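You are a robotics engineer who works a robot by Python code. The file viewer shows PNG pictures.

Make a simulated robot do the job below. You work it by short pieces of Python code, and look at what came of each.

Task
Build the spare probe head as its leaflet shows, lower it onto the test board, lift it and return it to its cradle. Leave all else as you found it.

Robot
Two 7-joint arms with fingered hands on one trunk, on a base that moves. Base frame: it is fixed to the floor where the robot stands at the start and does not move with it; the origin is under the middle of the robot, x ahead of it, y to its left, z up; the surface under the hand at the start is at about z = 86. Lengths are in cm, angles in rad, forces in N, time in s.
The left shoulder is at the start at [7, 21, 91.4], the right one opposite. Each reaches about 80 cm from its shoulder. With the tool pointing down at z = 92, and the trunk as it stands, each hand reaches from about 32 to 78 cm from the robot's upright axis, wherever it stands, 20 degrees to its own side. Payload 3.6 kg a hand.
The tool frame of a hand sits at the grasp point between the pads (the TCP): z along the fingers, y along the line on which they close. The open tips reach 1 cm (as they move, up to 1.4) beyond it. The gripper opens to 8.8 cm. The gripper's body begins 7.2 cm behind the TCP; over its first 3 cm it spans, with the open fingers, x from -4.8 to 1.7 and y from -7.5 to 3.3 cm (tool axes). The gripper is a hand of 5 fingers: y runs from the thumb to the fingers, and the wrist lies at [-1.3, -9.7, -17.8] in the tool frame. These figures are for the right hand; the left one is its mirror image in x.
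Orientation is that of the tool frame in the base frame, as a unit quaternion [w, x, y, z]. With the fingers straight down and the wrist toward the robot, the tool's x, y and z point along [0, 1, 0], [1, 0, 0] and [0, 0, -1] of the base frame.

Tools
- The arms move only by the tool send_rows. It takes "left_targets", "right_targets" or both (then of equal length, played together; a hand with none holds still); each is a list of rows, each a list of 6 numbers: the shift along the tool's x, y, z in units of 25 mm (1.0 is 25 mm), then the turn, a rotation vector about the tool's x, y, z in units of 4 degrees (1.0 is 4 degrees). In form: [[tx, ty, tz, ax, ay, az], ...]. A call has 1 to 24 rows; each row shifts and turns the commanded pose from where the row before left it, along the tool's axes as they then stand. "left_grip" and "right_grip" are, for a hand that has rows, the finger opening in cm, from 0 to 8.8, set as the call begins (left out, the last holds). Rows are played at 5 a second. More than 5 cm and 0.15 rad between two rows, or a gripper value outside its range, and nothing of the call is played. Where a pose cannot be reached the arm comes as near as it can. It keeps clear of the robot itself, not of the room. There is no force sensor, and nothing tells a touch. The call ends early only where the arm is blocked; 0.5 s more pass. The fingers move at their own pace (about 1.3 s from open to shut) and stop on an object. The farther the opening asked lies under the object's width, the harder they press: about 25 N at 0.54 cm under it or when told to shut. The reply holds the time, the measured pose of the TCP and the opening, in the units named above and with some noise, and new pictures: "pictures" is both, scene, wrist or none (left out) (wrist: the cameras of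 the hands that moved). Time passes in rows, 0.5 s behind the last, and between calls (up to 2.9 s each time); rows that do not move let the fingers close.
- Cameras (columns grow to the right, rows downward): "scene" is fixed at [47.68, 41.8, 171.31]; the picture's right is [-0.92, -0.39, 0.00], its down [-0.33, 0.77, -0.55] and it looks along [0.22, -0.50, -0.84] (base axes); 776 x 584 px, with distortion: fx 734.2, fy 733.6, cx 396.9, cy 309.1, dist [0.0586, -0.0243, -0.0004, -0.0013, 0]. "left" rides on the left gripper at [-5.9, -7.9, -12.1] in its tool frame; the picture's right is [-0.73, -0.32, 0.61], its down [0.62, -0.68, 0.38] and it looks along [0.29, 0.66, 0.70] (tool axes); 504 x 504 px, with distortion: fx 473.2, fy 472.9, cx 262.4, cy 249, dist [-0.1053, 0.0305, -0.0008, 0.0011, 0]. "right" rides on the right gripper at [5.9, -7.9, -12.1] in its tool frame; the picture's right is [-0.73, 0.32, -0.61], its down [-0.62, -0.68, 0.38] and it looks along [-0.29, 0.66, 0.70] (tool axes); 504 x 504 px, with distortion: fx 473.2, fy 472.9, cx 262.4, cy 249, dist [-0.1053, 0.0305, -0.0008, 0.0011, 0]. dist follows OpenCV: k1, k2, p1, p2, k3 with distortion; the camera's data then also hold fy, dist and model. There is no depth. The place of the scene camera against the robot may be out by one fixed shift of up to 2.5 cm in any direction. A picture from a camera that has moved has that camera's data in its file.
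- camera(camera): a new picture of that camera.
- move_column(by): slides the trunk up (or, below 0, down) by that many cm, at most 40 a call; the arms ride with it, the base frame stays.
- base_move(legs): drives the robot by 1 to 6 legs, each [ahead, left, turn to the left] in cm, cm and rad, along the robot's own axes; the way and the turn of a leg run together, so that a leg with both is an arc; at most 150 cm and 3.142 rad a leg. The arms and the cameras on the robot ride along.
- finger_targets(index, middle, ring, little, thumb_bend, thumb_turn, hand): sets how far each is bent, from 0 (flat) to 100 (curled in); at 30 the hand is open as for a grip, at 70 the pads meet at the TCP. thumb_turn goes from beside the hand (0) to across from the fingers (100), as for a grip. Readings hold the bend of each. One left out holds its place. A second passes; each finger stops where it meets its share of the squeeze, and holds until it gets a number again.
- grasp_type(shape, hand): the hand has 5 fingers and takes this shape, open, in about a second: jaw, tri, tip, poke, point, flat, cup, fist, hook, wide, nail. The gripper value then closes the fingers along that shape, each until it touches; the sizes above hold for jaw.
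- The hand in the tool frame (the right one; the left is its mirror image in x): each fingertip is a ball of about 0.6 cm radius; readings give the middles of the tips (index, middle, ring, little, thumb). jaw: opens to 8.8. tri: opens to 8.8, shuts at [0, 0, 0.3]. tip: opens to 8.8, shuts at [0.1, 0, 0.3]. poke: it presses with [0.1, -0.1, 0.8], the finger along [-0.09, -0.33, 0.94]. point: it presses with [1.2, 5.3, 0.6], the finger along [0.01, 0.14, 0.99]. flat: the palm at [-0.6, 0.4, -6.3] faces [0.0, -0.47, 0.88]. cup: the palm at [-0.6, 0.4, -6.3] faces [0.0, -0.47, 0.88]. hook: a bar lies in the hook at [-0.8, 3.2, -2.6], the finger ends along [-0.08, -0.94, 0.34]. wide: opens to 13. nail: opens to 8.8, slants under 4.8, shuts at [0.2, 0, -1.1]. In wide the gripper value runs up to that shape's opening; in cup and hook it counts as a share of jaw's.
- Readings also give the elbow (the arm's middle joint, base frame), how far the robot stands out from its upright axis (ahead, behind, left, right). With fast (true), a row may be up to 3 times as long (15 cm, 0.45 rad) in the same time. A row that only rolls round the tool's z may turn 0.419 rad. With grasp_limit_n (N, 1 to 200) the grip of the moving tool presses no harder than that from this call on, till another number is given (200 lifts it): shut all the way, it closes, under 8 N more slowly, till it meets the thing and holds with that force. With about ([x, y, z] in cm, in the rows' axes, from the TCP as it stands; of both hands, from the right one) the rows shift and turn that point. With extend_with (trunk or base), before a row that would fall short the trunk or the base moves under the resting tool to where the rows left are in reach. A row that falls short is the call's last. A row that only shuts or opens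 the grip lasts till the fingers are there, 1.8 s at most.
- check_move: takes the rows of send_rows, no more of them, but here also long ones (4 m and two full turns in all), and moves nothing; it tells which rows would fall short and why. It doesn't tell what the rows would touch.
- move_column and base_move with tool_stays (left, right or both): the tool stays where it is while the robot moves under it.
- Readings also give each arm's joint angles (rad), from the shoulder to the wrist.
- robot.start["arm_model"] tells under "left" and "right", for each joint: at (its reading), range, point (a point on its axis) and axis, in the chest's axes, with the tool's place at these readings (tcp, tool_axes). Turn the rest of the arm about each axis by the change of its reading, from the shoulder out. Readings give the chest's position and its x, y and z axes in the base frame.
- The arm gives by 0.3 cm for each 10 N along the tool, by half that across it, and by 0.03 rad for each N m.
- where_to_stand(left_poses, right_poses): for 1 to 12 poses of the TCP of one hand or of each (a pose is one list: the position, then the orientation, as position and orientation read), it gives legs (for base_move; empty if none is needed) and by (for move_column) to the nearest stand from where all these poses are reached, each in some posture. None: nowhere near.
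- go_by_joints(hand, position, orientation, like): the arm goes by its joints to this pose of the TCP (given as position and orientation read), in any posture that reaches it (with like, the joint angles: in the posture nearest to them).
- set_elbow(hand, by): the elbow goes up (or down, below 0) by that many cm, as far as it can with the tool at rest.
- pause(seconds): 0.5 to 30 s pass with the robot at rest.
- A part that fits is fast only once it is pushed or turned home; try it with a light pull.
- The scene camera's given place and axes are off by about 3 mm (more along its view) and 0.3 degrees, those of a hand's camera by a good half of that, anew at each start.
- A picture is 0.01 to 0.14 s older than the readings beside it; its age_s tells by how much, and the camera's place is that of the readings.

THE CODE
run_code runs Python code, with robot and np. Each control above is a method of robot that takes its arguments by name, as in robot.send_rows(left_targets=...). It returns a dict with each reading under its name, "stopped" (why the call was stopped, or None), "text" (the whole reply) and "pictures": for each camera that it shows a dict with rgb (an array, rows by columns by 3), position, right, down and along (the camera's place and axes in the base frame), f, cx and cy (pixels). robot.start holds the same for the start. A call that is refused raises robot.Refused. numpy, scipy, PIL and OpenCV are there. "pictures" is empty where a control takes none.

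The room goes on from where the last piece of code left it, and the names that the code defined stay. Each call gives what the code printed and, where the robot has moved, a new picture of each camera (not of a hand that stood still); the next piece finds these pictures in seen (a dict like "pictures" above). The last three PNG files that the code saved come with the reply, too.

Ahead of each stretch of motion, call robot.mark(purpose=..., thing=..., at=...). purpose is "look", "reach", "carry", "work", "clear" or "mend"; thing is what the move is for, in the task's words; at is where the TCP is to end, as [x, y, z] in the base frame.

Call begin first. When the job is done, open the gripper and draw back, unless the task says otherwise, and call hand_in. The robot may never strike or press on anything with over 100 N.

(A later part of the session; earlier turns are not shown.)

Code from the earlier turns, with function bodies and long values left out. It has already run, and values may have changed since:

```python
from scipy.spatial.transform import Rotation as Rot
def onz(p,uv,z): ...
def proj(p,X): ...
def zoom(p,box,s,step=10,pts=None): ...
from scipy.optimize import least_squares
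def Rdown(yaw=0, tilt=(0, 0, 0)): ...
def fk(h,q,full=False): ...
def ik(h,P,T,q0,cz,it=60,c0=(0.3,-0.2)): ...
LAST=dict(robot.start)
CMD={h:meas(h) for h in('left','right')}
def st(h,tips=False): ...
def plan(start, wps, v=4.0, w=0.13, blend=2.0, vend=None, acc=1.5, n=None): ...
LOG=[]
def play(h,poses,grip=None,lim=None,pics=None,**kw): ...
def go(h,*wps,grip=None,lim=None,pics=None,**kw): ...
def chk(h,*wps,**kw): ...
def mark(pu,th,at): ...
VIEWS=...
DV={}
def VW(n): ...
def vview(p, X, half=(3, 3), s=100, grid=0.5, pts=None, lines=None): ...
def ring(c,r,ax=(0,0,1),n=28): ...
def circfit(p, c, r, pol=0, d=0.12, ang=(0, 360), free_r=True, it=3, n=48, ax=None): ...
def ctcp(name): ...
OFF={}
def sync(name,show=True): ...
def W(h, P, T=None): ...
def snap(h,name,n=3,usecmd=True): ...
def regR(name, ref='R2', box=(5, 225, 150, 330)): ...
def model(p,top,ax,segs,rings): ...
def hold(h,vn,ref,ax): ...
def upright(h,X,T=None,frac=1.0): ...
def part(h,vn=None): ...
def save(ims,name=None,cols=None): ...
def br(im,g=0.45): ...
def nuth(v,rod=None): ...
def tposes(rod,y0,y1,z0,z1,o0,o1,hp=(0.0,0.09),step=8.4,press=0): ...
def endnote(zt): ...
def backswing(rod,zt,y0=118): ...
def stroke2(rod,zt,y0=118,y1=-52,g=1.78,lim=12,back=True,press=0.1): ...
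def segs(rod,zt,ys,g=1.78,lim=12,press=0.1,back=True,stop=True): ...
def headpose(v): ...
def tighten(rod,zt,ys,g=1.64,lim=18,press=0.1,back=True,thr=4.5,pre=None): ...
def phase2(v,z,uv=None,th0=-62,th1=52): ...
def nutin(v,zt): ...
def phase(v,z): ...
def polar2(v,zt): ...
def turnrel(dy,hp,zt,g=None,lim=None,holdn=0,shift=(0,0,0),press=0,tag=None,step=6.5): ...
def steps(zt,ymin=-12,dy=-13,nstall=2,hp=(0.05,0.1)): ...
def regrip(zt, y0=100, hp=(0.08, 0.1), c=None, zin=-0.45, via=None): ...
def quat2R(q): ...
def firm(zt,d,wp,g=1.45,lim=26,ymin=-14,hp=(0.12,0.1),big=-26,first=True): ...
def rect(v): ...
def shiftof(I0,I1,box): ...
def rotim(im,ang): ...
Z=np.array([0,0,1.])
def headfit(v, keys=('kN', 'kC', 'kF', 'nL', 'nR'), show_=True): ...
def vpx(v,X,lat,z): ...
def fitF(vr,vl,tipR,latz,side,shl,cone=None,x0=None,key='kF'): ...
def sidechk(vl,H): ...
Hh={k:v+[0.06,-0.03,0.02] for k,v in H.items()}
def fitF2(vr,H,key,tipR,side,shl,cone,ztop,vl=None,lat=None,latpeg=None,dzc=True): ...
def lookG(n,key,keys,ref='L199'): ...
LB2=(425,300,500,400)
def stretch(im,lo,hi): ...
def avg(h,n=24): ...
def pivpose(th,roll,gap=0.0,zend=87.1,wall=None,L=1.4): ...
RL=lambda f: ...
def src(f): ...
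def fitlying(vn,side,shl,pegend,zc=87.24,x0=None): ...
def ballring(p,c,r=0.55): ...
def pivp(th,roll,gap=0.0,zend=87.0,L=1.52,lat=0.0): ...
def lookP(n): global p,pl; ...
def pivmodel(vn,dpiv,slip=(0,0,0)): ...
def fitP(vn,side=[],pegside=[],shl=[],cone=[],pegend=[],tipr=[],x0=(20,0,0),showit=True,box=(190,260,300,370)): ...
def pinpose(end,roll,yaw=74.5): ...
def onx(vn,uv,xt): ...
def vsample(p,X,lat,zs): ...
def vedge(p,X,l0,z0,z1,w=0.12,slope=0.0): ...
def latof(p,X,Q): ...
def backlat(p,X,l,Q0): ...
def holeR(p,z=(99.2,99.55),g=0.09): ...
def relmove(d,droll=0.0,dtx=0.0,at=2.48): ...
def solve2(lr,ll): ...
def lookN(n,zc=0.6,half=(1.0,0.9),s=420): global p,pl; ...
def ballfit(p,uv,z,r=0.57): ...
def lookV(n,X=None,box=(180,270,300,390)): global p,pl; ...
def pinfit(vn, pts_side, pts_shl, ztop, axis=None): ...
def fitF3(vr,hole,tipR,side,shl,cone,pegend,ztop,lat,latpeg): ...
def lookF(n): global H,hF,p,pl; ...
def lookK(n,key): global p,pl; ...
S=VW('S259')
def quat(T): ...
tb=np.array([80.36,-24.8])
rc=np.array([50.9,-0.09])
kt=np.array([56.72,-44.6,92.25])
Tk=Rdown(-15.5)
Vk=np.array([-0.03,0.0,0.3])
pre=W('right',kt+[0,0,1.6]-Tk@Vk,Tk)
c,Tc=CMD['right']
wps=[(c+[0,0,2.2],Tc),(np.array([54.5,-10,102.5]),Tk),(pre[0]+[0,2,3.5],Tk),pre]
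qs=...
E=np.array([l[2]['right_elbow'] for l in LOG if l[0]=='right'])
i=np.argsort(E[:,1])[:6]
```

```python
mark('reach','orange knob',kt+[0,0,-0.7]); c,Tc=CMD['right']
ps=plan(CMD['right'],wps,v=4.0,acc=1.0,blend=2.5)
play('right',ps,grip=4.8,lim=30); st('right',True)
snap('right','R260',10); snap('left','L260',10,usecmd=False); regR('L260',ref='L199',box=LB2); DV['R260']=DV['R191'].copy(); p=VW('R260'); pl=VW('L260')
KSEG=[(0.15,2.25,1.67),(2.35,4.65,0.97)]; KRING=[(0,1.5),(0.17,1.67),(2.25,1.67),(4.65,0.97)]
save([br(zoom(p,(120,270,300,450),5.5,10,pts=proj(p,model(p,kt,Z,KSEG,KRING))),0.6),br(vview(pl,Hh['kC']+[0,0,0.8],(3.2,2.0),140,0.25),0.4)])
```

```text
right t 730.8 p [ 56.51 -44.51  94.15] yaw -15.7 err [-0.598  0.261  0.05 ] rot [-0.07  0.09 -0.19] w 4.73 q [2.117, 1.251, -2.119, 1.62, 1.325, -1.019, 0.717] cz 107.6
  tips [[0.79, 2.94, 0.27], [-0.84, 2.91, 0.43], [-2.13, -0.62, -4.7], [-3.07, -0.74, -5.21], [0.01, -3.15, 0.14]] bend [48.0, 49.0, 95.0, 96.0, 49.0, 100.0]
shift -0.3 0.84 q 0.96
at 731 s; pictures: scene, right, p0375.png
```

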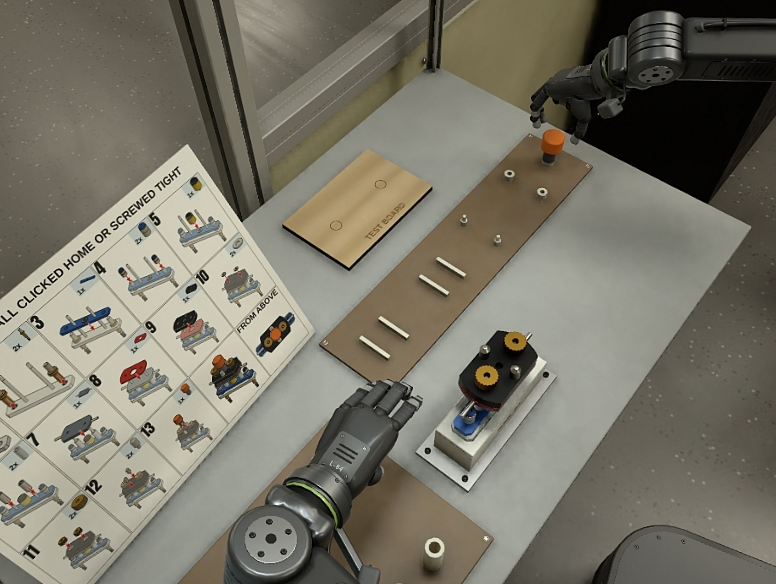

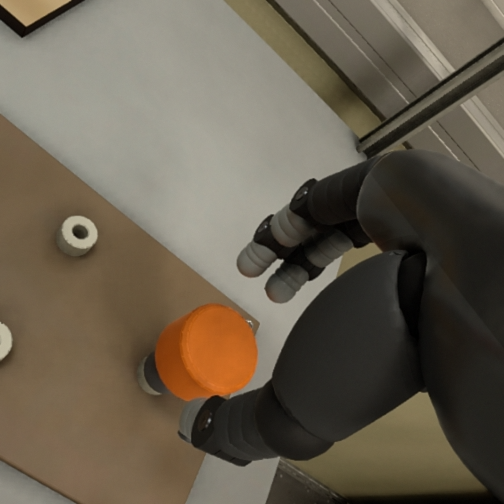

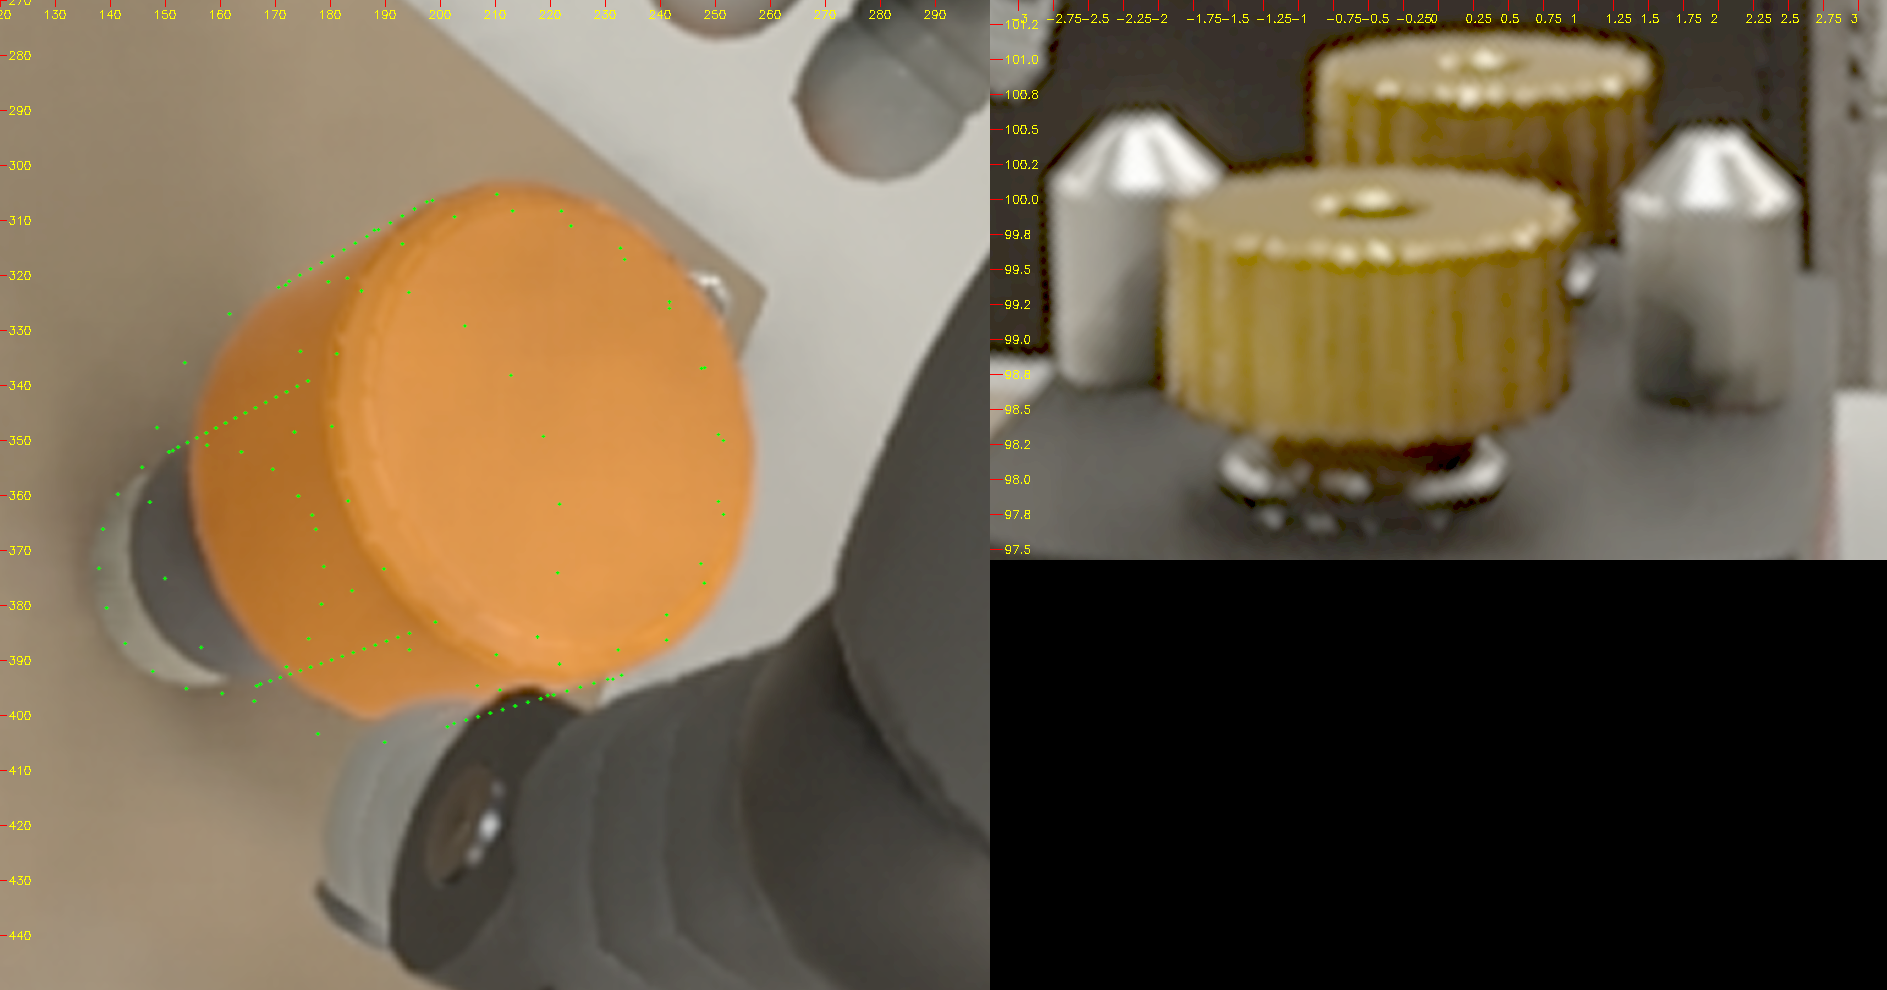

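```python
KP=dict(top=[(179.5,345),(186,369),(200,385),(257.5,353),(213,303),(240,313),(248,382),(230,394)],bot=[(154.7,355),(160,378),(172,393),(187,400.3),(160,333)],stem=[(143.6,369),(147,382),(160,393),(146,357)],base=[(136.7,373),(140,386),(150,393.5)])
def dist(p,Q,uv): return np.min(np.linalg.norm(proj(p,Q)-np.array(uv),axis=1))
def f(x):
    c=np.r_[x[:2],0]; r=[(x[2]-92.08)/0.08,(x[4]-89.98)/0.15,(x[5]-87.58)/0.08,(x[7]-x[6])/0.03]
    for k,z,rr in (('top',x[2],x[3]),('bot',x[4],x[3]),('stem',x[5],x[6]),('base',86.68,x[7])):
        Rg=ring(c+[0,0,z],rr,n=900); r+=[dist(p,Rg,q) for q in KP[k]]
    return np.array(r)
s=least_squares(f,[56.85,-44.62,92.08,1.64,90.0,87.58,0.92,0.93],x_scale=0.1); print(s.x.round(3),s.fun.round(1)); sync('R260')
kx=s.x; kt=np.array([kx[0],kx[1],kx[2]+0.17])
KSEG=[(0.17,kt[2]-kx[4],kx[3]),(kt[2]-kx[4]+0.15,kt[2]-kx[5],kx[6])]; KRING=[(0,kx[3]-0.17),(0.17,kx[3]),(kt[2]-kx[4],kx[3]),(kt[2]-kx[5],kx[6])]; print(KRING)
save([br(zoom(p,(120,290,280,420),6,10,pts=proj(p,model(p,kt,Z,KSEG,KRING))),0.6),br(vview(pl,kt-[0,0,2.3],(2.6,3.6),110,0.5,lines=[model(pl,kt,Z,KSEG,KRING)]),0.6)])
```

```text
[ 56.93  -44.857  92.018   1.703  90.065  87.52    0.975   0.945] [-0.8  0.6 -0.7 -1.   0.1  0.5  0.1  0.2  0.7  0.6  0.4  0.8  0.3  0.1  0.   0.5  0.2  0.1  0.1  0.4  1.1  0.5  0.2  0.9]
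R260 tcp [ 56.572 -44.456  94.106] yaw -15.7 off [-0.536  0.315  0.006] [-0.05  0.01 -0.23] reading-cam [-0.062 -0.054  0.044]
[(0, np.float64(1.533432766080656)), (0.17, np.float64(1.7034327660806559)), (np.float64(2.1232934280265425), np.float64(1.7034327660806559)), (np.float64(4.667622994167644), np.float64(0.9750810346848924))]
at 731 s; pictures: p0376.png
```

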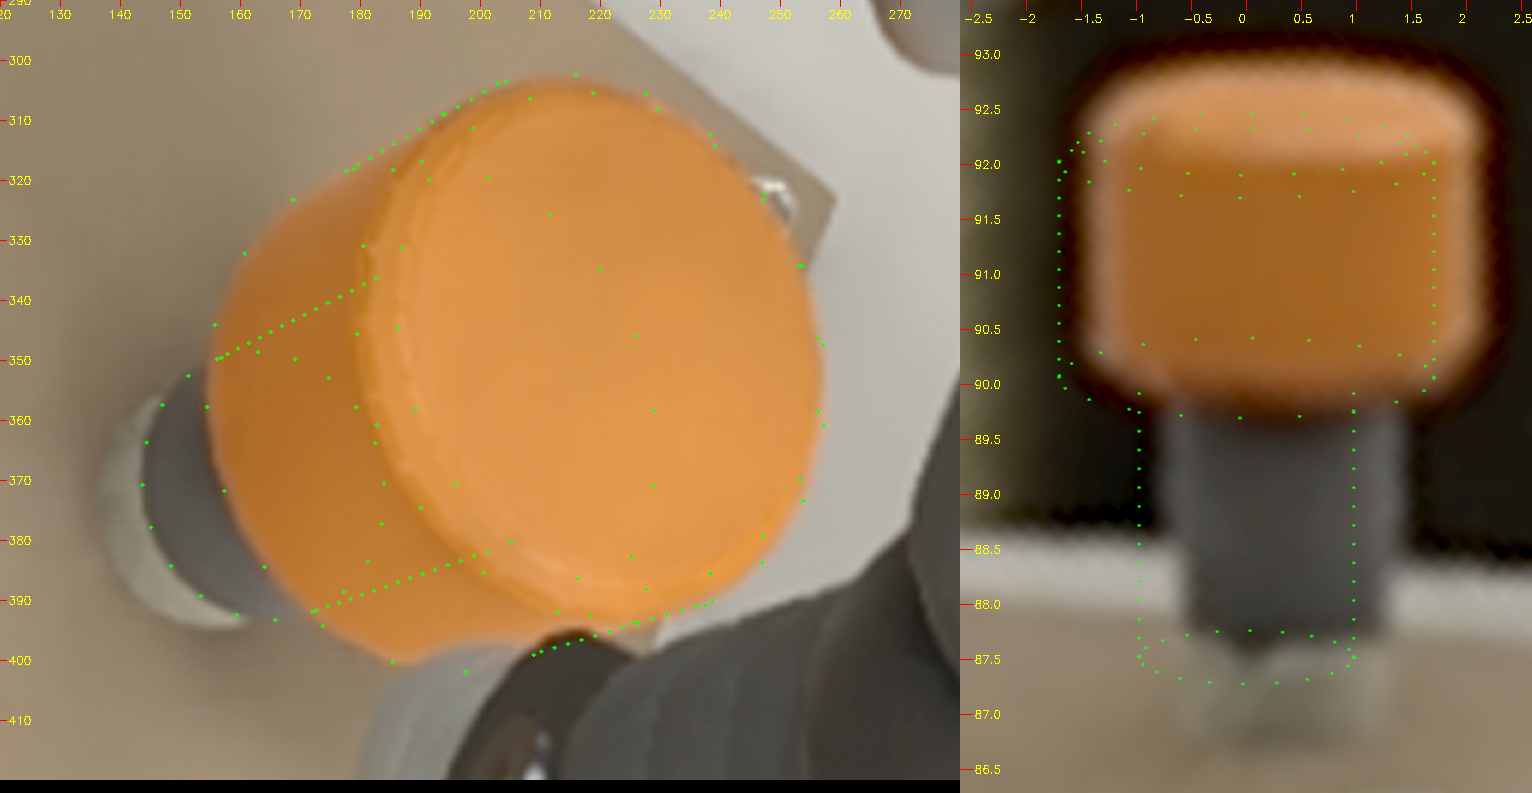

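```python
g=W('right',kt+[0,0,-1.0]-Tk@np.array([0.0,0.0,0.3]),Tk)
go('right',(g[0]+[0,0,1.8],g[1]),g,v=1.0,acc=0.6,blend=0.5,grip=4.0); st('right')
play('right',[CMD['right']]*2,grip=2.72,lim=8); st('right',True)
snap('right','R261',10); DV['R261']=DV['R191'].copy(); p=VW('R261')
save([br(zoom(p,(160,260,320,410),6,10,pts=proj(p,model(p,kt,Z,KSEG,KRING))),0.6)])
```

```text
right t 732.1 p [ 57.18 -45.03  91.59] yaw -15.2 err [-0.287  0.142  0.108] rot [-0.03  0.17  0.06] w 3.92 q [2.054, 1.244, -2.124, 1.588, 1.314, -0.949, 0.709] cz 107.6
right t 733.5 p [ 57.19 -45.04  91.59] yaw -15.2 err [-0.277  0.132  0.108] rot [-0.03  0.17  0.06] w 2.77 q [2.054, 1.244, -2.124, 1.588, 1.314, -0.949, 0.709] cz 107.6
  tips [[0.69, 2.02, 0.4], [-0.67, 2.0, 0.31], [-2.08, -0.62, -5.1], [-2.99, -0.7, -5.63], [-0.02, -2.03, 0.12]] bend [56.0, 58.0, 99.0, 100.0, 57.0, 100.0]
at 733 s; pictures: scene, right, p0377.png
```

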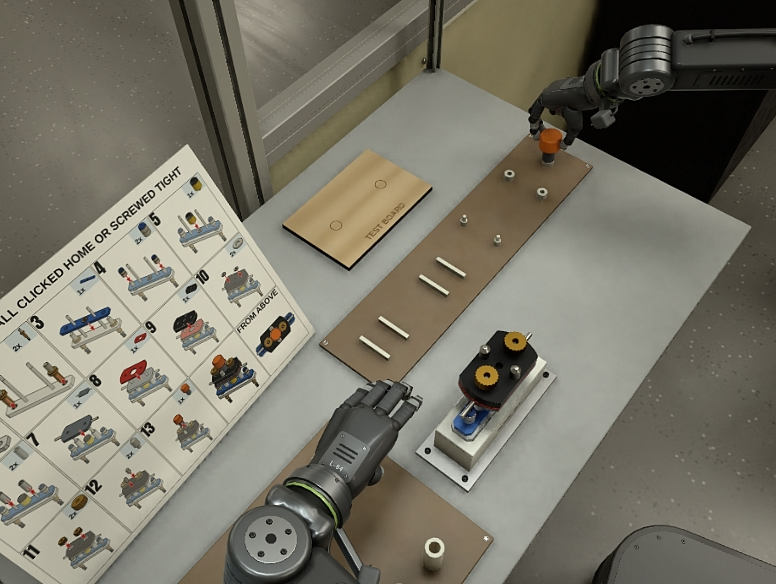

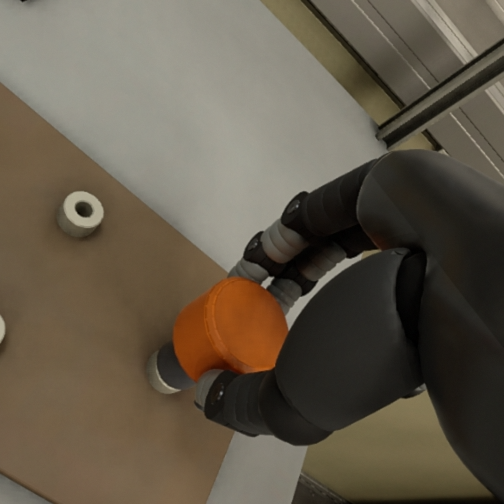

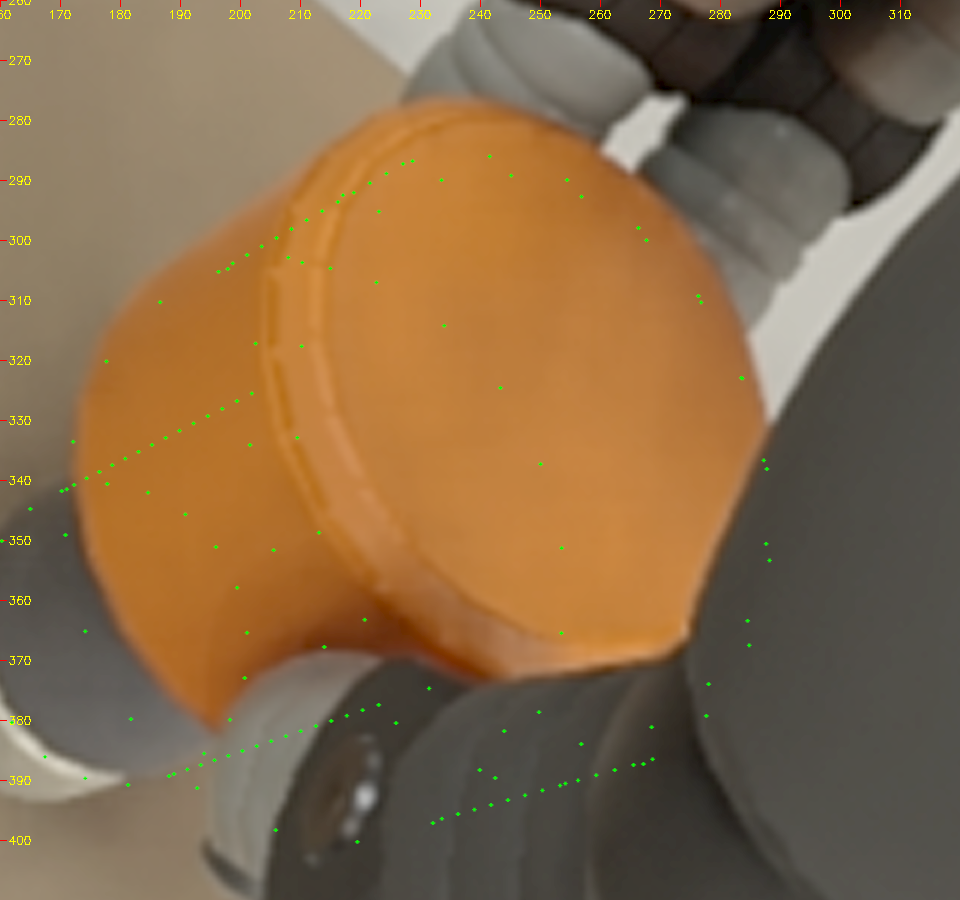

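```python
def fitK(vn,top,bot,stem,side=[],ztop=None,x0=None,extra=None,wz=0.05):
    p=VW(vn); P,T=ctcp(vn)
    def f(x):
        a=np.r_[x[3:5],1]; a/=np.linalg.norm(a); t=x[:3]; r=[(t[2]-ztop)/wz]
        for pts,(d,rr) in ((top,KRING[1]),(bot,KRING[2]),(stem,KRING[3])):
            Rg=ring(t-d*a,rr,a,n=900); r+=[dist(p,Rg,q) for q in pts]
        if extra: r+=list(extra(t,a))
        return np.array(r)
    s=least_squares(f,x0,x_scale=[0.1,0.1,0.1,0.02,0.02]); a=np.r_[s.x[3:5],1]; a/=np.linalg.norm(a); t=s.x[:3]
    print('res',s.fun.round(1),'\ntop',t,'ax',a,'tool',T.T@(t-P),T.T@a); return t,a
t,a=fitK('R261',top=[(203.8,315),(208,339),(222,360),(236,276.3),(261,284.5),(279,305),(287.5,328),(212,288)],bot=[(172.3,338),(176,356),(187,374),(177,317)],stem=[(159,362),(164,379),(176,388.5)],ztop=92.22,x0=[kt[0],kt[1]+0.2,92.2,0,0.05])
P,T=ctcp('R261'); tips=np.array(LAST['right_fingertips']); th=T.T@(t-P); ah=T.T@a
for i in (0,1,4): d=tips[i]-th; print((d-(d@ah)*ah).round(2),np.linalg.norm(d-(d@ah)*ah).round(2),(d@ah).round(2))
save([br(zoom(p,(140,260,310,410),6,10,pts=proj(p,model(p,t,a,KSEG,KRING))),0.6)])
```

```text
res [-0.   0.6  0.4  0.1  0.4  0.9  0.2  0.9  0.4  0.5  0.2  0.4  0.2  0.7  0.1  0.3] 
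top [ 57.319 -44.82   92.218] ax [0.076 0.018 0.997] tool [ 0.238  0.223 -0.636] [ 0.037  0.067 -0.997]
[0.48 1.86 0.14] 1.92 -0.9
[-0.88  1.83  0.09] 2.04 -0.86
[-0.22 -2.19 -0.16] 2.21 -0.92
at 733 s; pictures: p0378.png
```

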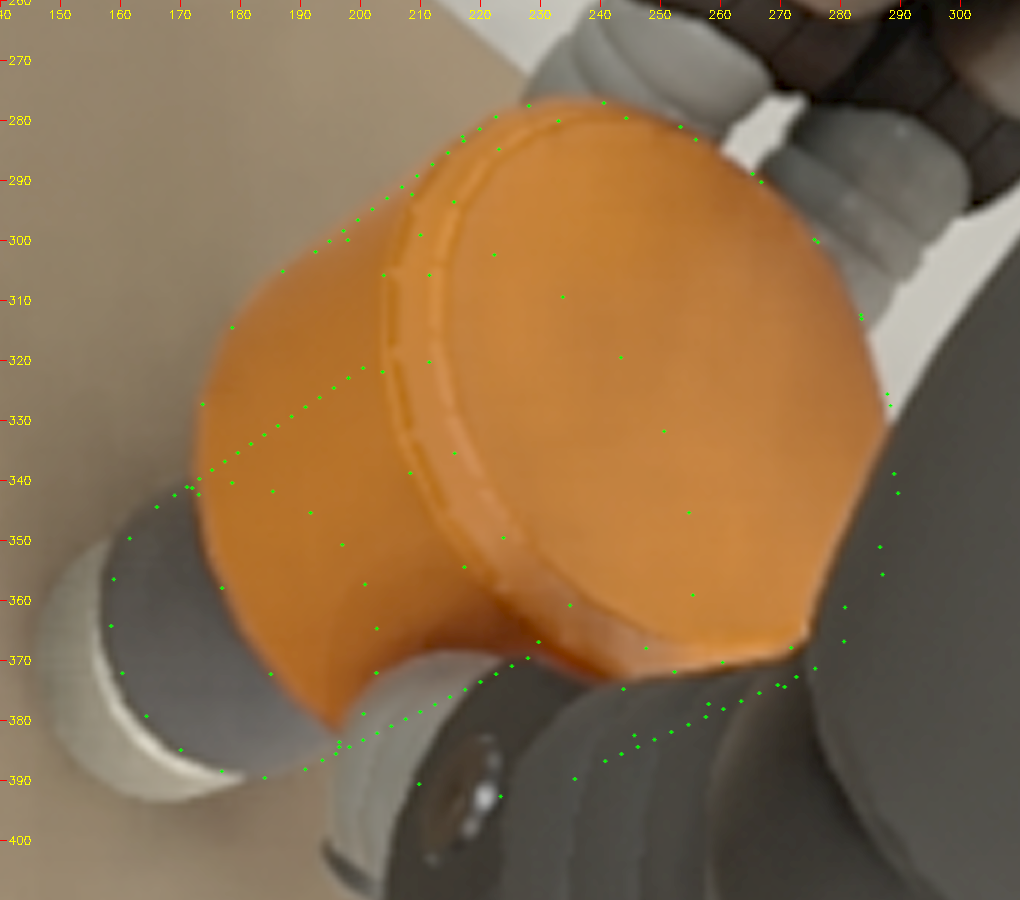

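```python
hold('right','R261',t,a); c,Tc=CMD['right']; kC=np.array([50.90,-0.09,98.6])
OFF['right']=(np.array([-0.35,0.12,0.08]),np.eye(3)); tg=upright('right',kC+[0,0,2.2+0.75+4.67],Tk,frac=0.6)
pre=[(c+[-0.12,-0.03,0.05],Tc),(c+[-0.25,-0.05,0.3],Tc),(c+[-0.3,-0.05,0.75],Tc),(c+[-0.3,-0.05,1.4],Tc)]
wps=[(c+[-0.3,0,6],Tc),(np.array([53.,-12,106.8]),tg[1]),(tg[0]+[0,0,1.2],tg[1]),tg]
chk('right',*wps)
mark('carry','orange knob to the centre hole',tg[0])
play('right',pre+plan(pre[-1],wps,v=3.2,acc=0.9,blend=3)); st('right',True)
snap('right','R262',12); snap('left','L262',12,usecmd=False); regR('L262',ref='L199',box=LB2); DV['R262']=DV['R191'].copy(); p=VW('R262'); pl=VW('L262')
t,a=part('right','R262'); print(t,a)
save([br(zoom(p,(110,260,300,450),5,10,pts=proj(p,np.r_[model(p,t,a,KSEG,KRING),ring(kC,0.43,n=16)])),0.45),br(vview(pl,Hh['kC']+[0,0,4.3],(3.0,4.0),125,0.25),0.45)])
```

```text
held (array([ 0.238,  0.223, -0.636]), array([ 0.037,  0.067, -0.997]))
every row is in reach
right fingertips at the last pose, as now bent (base frame): [[52.8, -0.1, 105.3], [52.4, -1.4, 105.3], [49.3, -2.1, 110.7], [49.0, -3.0, 111.1], [48.8, 0.3, 105.3]]
right t 740.5 p [ 50.72  -0.19 105.6 ] yaw -15.6 err [-0.28   0.183  0.11 ] rot [-0.05 -0.03 -0.03] w 2.68 q [2.491, 0.18, -2.115, 1.763, 1.723, -1.199, 1.703] cz 107.34
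  tips [[0.7, 2.11, 0.4], [-0.67, 2.0, 0.31], [-2.14, -0.53, -5.48], [-3.13, -0.5, -5.94], [0.03, -2.16, 0.26]] bend [56.0, 58.0, 100.0, 100.0, 58.0, 100.0]
shift -1.02 -0.77 q 0.95
[ 50.843   0.006 106.228] [0.029 0.008 1.   ]
at 741 s; pictures: scene, right, p0379.png
```

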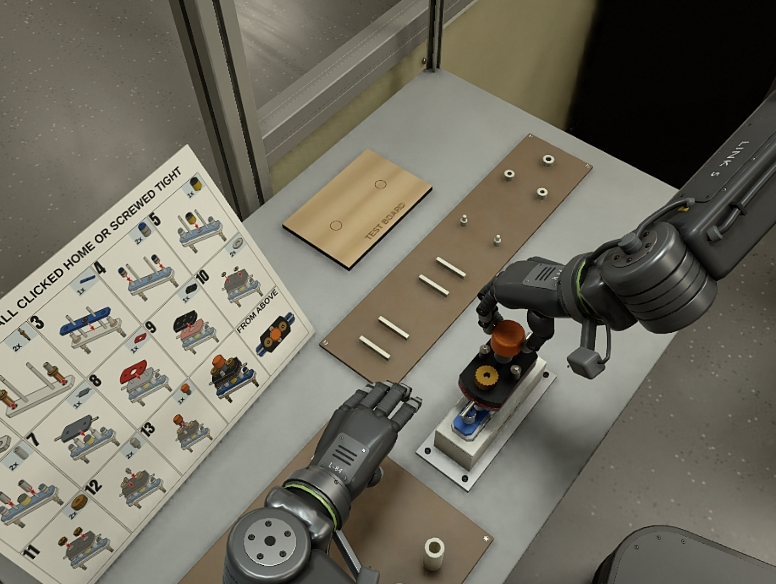

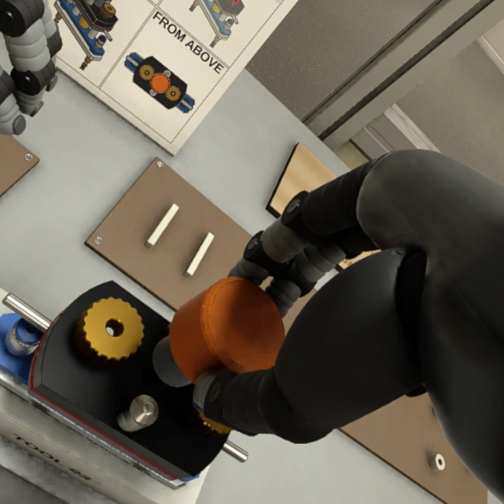

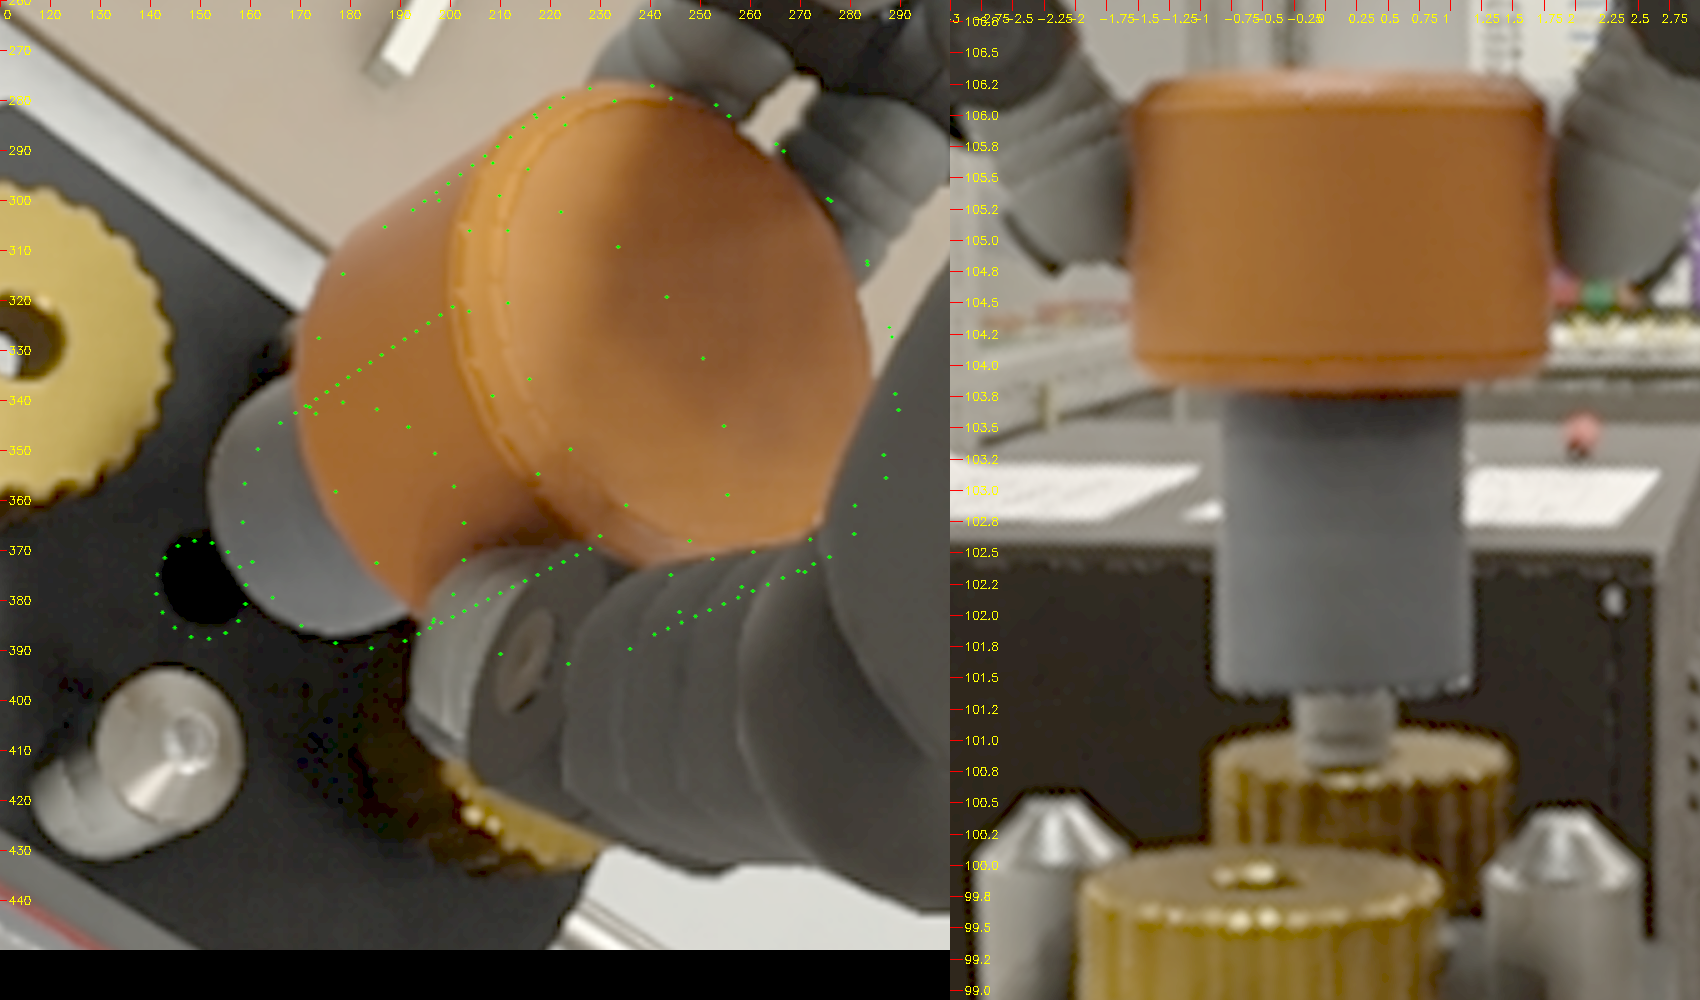

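```python
snap('left','L262b',40,usecmd=False); regR('L262b',ref='L199',box=LB2); q=VW('L262b')
def enh(im): 
    g=im.astype(np.float32); lo,hi=np.percentile(g,2),np.percentile(g,99.5); return np.clip((g-lo)/(hi-lo)*255,0,255).astype(np.uint8)
save([enh(vview(q,Hh['kC']+[-0.15,0,2.5],(0.8,0.7),400,0.1)),enh(vview(VW('L116'),np.array([51.69,2.58,99.3]),(0.8,0.7),400,0.1)),enh(vview(VW('L223'),Hh['kN']+[0,0,4.3],(0.8,0.7),400,0.1))])
Sx,_=vsample(q,Hh['kC'],np.linspace(-0.1,0.4,20),np.arange(101.6,100.6,-0.025)); print(Sx.mean((1,2)).round(0))
```

```text
shift -1.02 -0.77 q 0.95
[25. 25. 25. 25. 25. 24. 21. 19. 20. 24. 31. 38. 41. 40. 39. 37. 37. 37. 37. 37. 36. 33. 29. 25. 24. 27. 33. 39. 44. 45. 42. 33. 22. 16. 22. 36. 52.
 56. 47. 31.]
at 741 s; pictures: p0380.png
```

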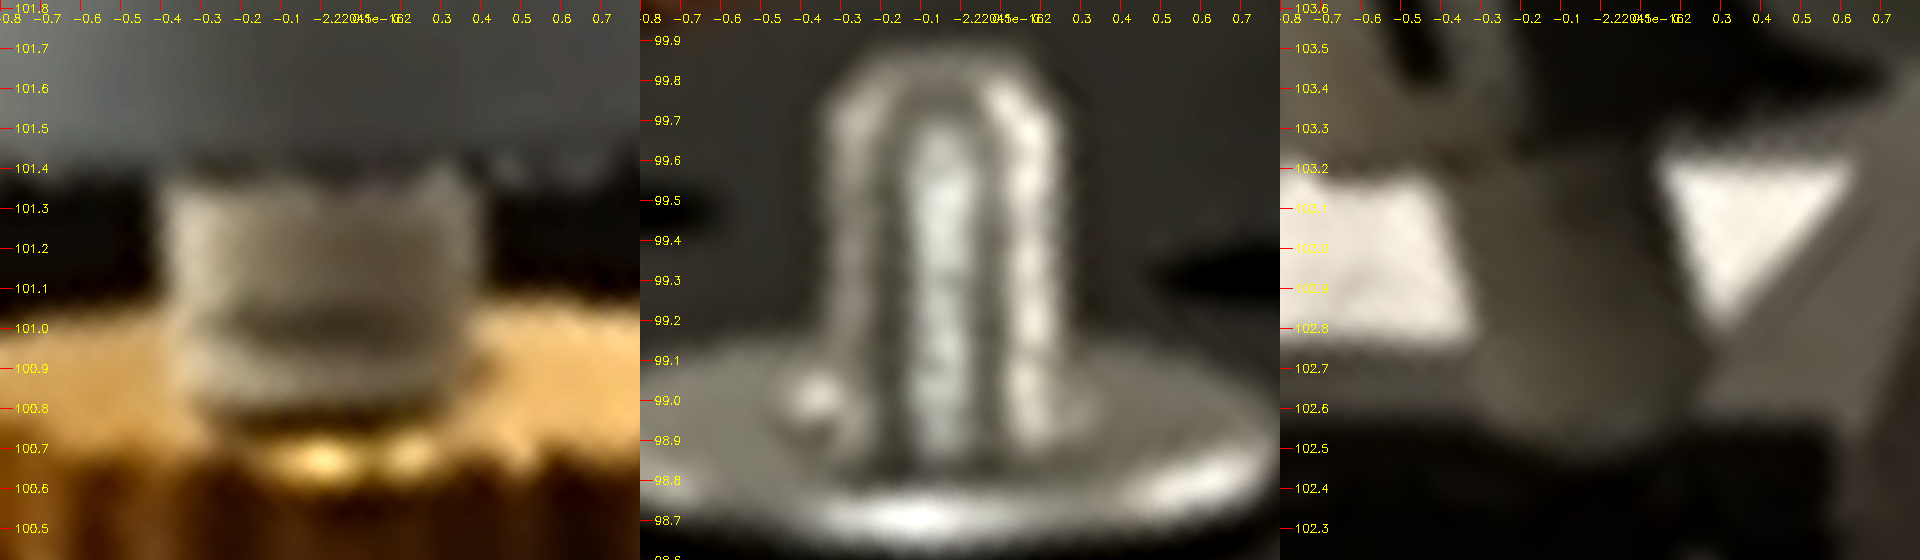

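```python
p=VW('R262'); H=headfit('R262',['kC','nL'],show_=False); hC,r=circfit(dict(p,rgb=br(p['rgb'],0.45)),H['kC'],0.43,d=0.06,pol=1); print(H['kC'],hC,r)
X=Hh['kC']; d=X-pl['position']; d[2]=0; d/=np.linalg.norm(d); eLc=np.array([d[1],-d[0],0])
def pinsmid(pl):
    a=(vedge(pl,X,-2.72,99.0,99.7,0.15)+0.58); b=(vedge(pl,X,1.32,99.0,99.7,0.15)+vedge(pl,X,2.5,99.4,99.8,0.12))/2; print('pins',round(a,3),round(b,3)); return (a*1.01+b*0.99)/2
hl=pinsmid(pl); s1=(vedge(pl,X,-0.87,101.6,102.2)+vedge(pl,X,1.19,101.6,102.2))/2; s2=(vedge(pl,X,-0.83,102.8,103.2)+vedge(pl,X,1.12,102.8,103.2))/2; s3=(vedge(pl,X,-1.55,104.1,104.5)+vedge(pl,X,1.8,104.1,104.5))/2; print(hl,s1,s2,s3)
hole=(H['kC']+hC)/2
ex=lambda t,a:[((t-4.35*a-hole)@eLc-(s1-hl))/0.02,((t-1.95*a-hole)@eLc-(s3-hl))/0.02]
t,a=fitK('R262',top=[(199.7,315),(204,339),(218,360),(234,276),(258,284),(276,305),(284,330)],bot=[(168.7,336),(173,356),(184,374),(174,314)],stem=[(151.5,358),(156,375),(168,385.5),(178,387.3),(157,342)],ztop=98.6+(101.52-98.61)+4.67,x0=[50.75,0.1,106.2,0,0.0],extra=ex,wz=0.03)
print('peg end - hole',t-5.4*a-hole)
save([br(zoom(p,(130,260,300,410),6,10,pts=proj(p,np.r_[model(p,t,a,KSEG,KRING),ring(hole,0.43,n=20)])),0.4)])
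```

```text
kC [ 0.11 -0.03] r 0.43
nL [ 0.05 -0.04] r 0.36
head shift [ 0.1   -0.039] dyaw 0.84
[51.004 -0.115 98.6  ] [51.013 -0.109 98.6  ] 0.43098463768019263
pins -2.175 1.902
-0.1569547003365287 0.14797205787861417 0.14696136426534046 0.13357277966286396
res [ 0.8  0.6  1.1  0.1  0.1  1.1  0.5  0.4  0.6  1.1  1.4  0.6  0.1  0.4  0.5  0.5  1.   0.2 -1. ] 
top [ 50.799   0.117 106.203] ax [ 0.013 -0.032  0.999] tool [ 0.333  0.15  -0.612] [-0.006  0.062 -0.998]
peg end - hole [-0.278  0.4    2.207]
at 741 s; pictures: p0381.png
```

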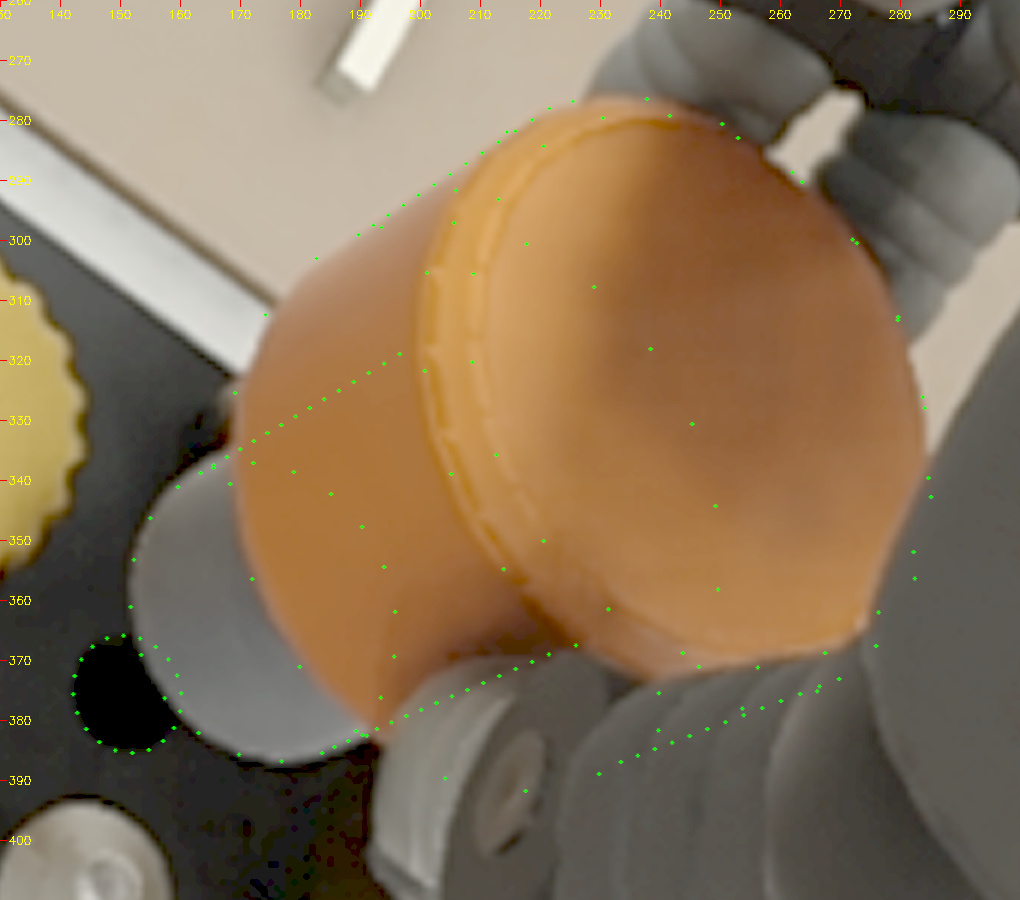

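```python
hold('right','R262',t,a); sync('R262'); tg=upright('right',hole+[0,0,0.22+5.4],None,frac=1.0)
go('right',(tg[0]+[0,0,1.3],tg[1]),tg,v=0.8,w=0.05,acc=0.6,blend=0.3); st('right',True)
def lookC(n):
    global p,pl
    snap('right',f'R{n}',12); snap('left',f'L{n}',12,usecmd=False); regR(f'L{n}',ref='L199',box=LB2); DV[f'R{n}']=DV['R191'].copy(); p=VW(f'R{n}'); pl=VW(f'L{n}')
    t,a=part('right',f'R{n}')
    save([br(zoom(p,(130,260,300,430),6,10,pts=proj(p,model(p,t,a,KSEG,KRING))),0.4),br(vview(pl,Hh['kC']+[0,0,3.0],(3.0,3.6),140,0.25),0.45)])
    return t,a
t,a=lookC(263)
```

```text
held (array([ 0.333,  0.15 , -0.612]), array([-0.006,  0.062, -0.998]))
R262 tcp [ 50.593  -0.157 105.578] yaw -15.7 off [-0.407  0.216  0.088] [-0.07 -0.05 -0.16] reading-cam [ 0.127 -0.033  0.022]
right t 741.9 p [ 51.    -0.46 103.56] yaw -15.6 err [-0.217  0.162  0.047] rot [-0.03  0.2  -0.17] w 2.79 q [2.468, 0.159, -2.143, 1.794, 1.669, -1.185, 1.754] cz 107.34
  tips [[0.7, 2.11, 0.4], [-0.63, 1.94, 0.33], [-2.16, -0.37, -5.3], [-3.1, -0.48, -5.81], [0.01, -2.01, 0.19]] bend [56.0, 58.0, 100.0, 100.0, 57.0, 100.0]
shift -1.23 -0.94 q 0.96
at 742 s; pictures: scene, right, p0382.png
```

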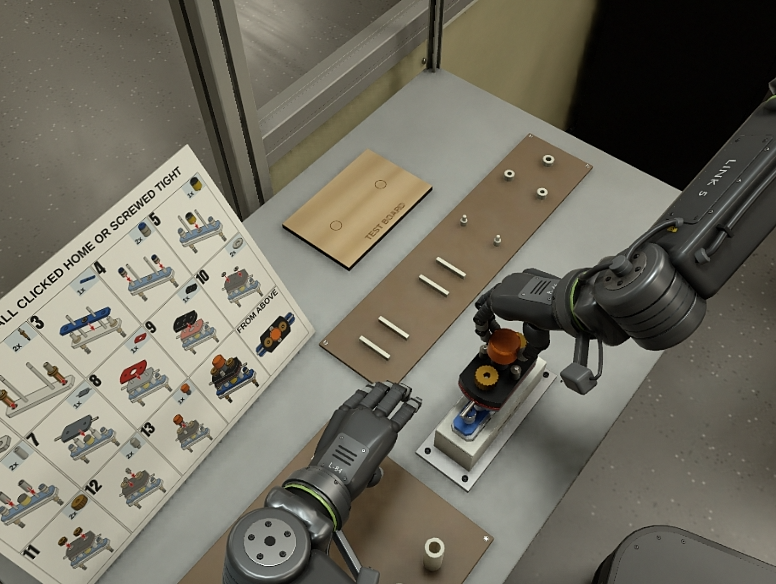

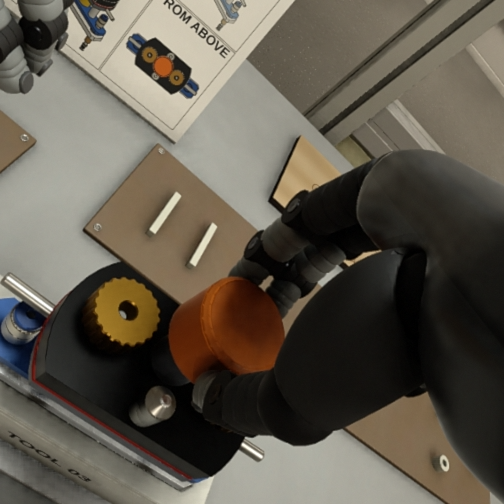

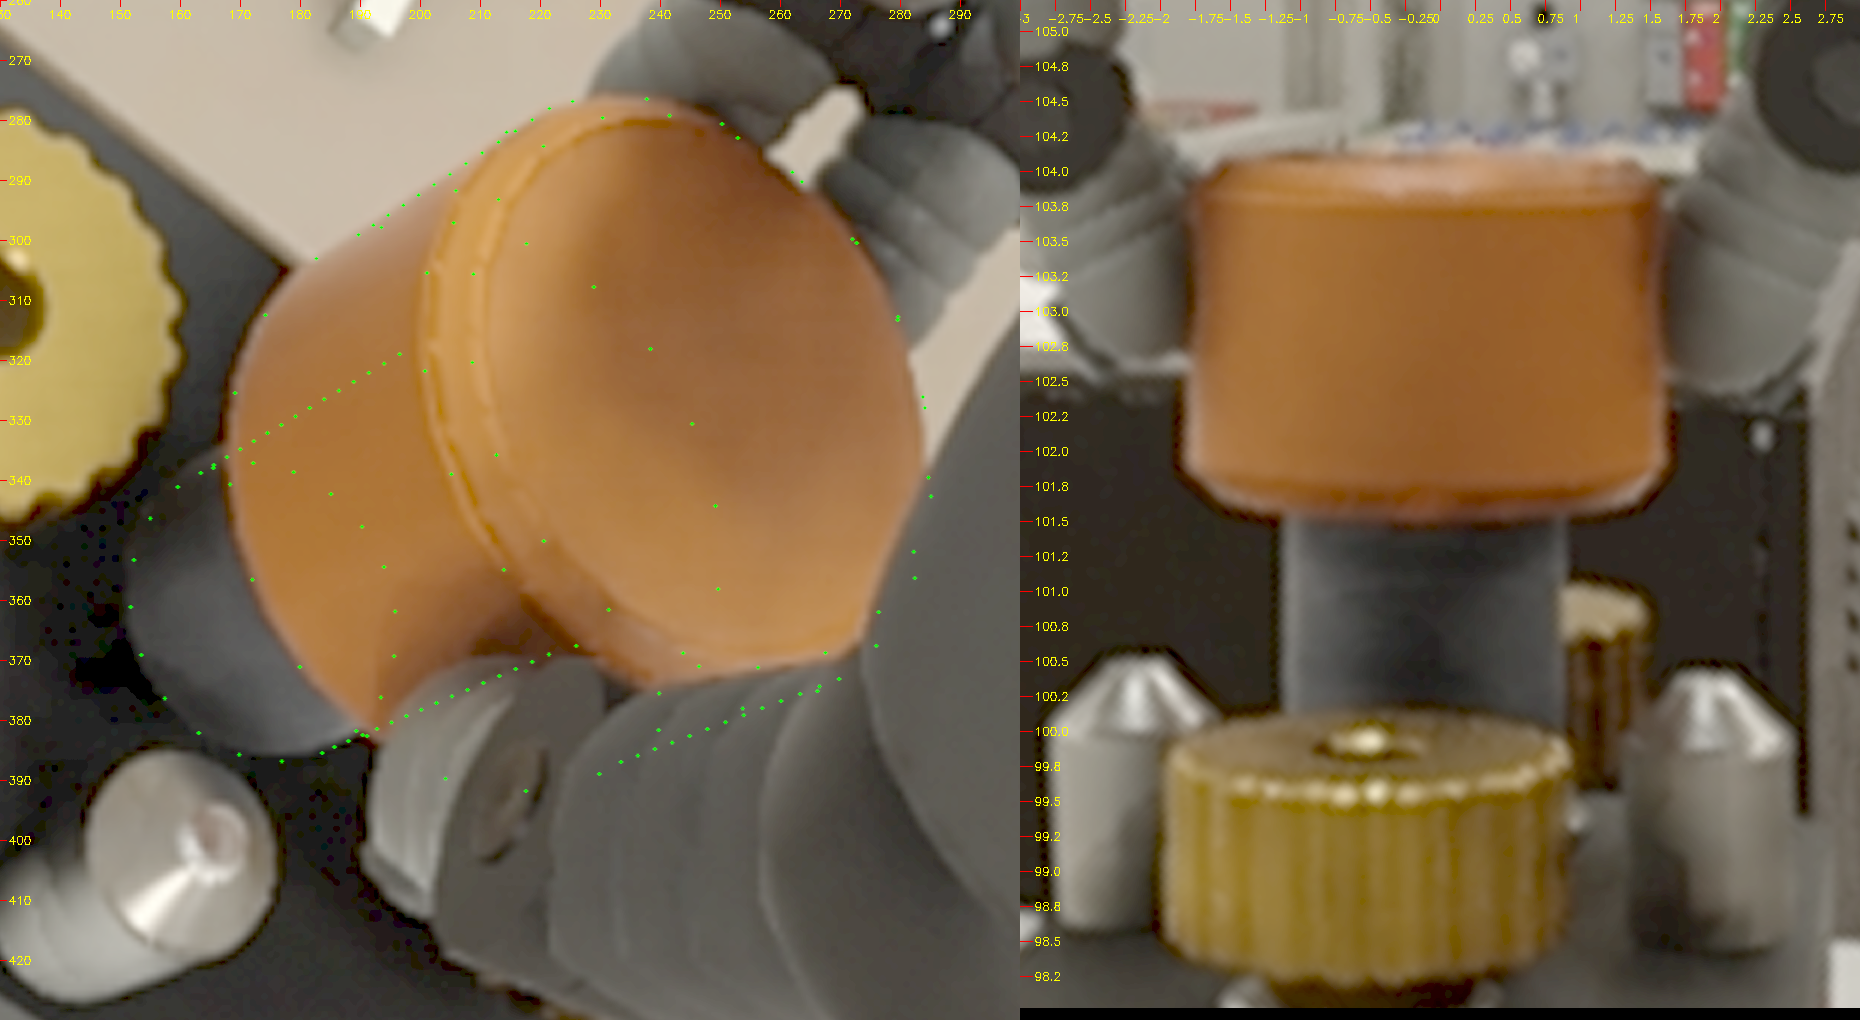

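```python
def lms(vn,guess):
    p=VW(vn); q=dict(p,rgb=br(p['rgb'],0.45))
    n,r=circfit(q,onz(p,np.array(guess[0],float),100.44),0.36,d=0.15,pol=0); n,r=circfit(q,n,0.36,d=0.07,pol=0)
    c,r2=circfit(q,onz(p,np.array(guess[1],float),100.0),0.57,d=0.15,pol=0); c,r2=circfit(q,c,0.57,d=0.06,pol=0); print(vn,n.round(3),round(r,2),c.round(3),round(r2,2)); return n,c,q
n0,c0,q0_=lms('R262',[(114,327),(144,409)]); n1,c1,q1_=lms('R263',[(128.5,310),(160,402)])
print(n1-n0,c1-c0); hole2=hole+((n1-n0)+(c1-c0))/2
hl=pinsmid(pl); s1=(vedge(pl,X,-1.13,100.3,100.6)+vedge(pl,X,0.9,100.3,100.6))/2; s2=(vedge(pl,X,-1.13,101.15,101.4)+vedge(pl,X,0.92,101.15,101.4))/2; s3=(vedge(pl,X,-1.82,101.9,102.3)+vedge(pl,X,1.62,101.9,102.3))/2; print(hl,s1,s2,s3)
ex=lambda t,a:[((t-3.5*a-hole2)@eLc-(s1-hl))/0.02,((t-1.9*a-hole2)@eLc-(s3-hl))/0.02]
t,a=fitK('R263',top=[(199.5,315),(203.8,339),(218,360.3),(234,275.7),(258,284),(276,305),(284,330)],bot=[(167.8,336),(172.3,356),(183.3,374),(173.3,314)],stem=[(151,358),(155.7,375),(168,384.7),(178,386),(157,341)],ztop=98.6+(104.08-98.58)-0.06,x0=[51.0,-0.1,104.1,0,0.0],extra=ex,wz=0.04)
print('peg end - hole',t-5.4*a-hole2)
save([br(zoom(p,(115,290,215,430),8,10,pts=proj(p,np.r_[model(p,t,a,KSEG,KRING),ring(n1,0.36,n=20),ring(c1,0.57,n=24)])),0.3),br(zoom(VW('R262'),(100,305,200,445),8,10,pts=proj(VW('R262'),np.r_[ring(n0,0.36,n=20),ring(c0,0.57,n=24)])),0.3)])
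```

```text
R262 [ 51.705   2.586 100.44 ] 0.36 [ 49.085   0.434 100.   ] 0.62
R263 [ 51.799   2.542 100.44 ] 0.37 [ 49.136   0.374 100.   ] 0.62
[ 0.095 -0.043  0.   ] [ 0.051 -0.06   0.   ]
pins -2.175 1.936
-0.13978983239901388 -0.11725209626044375 -0.107219221283403 -0.1045422335477777
res [ 1.2  0.4  1.   0.2  0.2  1.4  1.2  0.6  0.1  0.5  0.6  0.6  0.3  0.9  0.6  0.4  0.9  0.2 -0.4] 
top [ 51.059  -0.135 104.087] ax [-0.    -0.003  1.   ] tool [ 0.324  0.209 -0.522] [-0.009  0.061 -0.998]
peg end - hole [-0.022  0.046  0.087]
at 742 s; pictures: p0383.png
```

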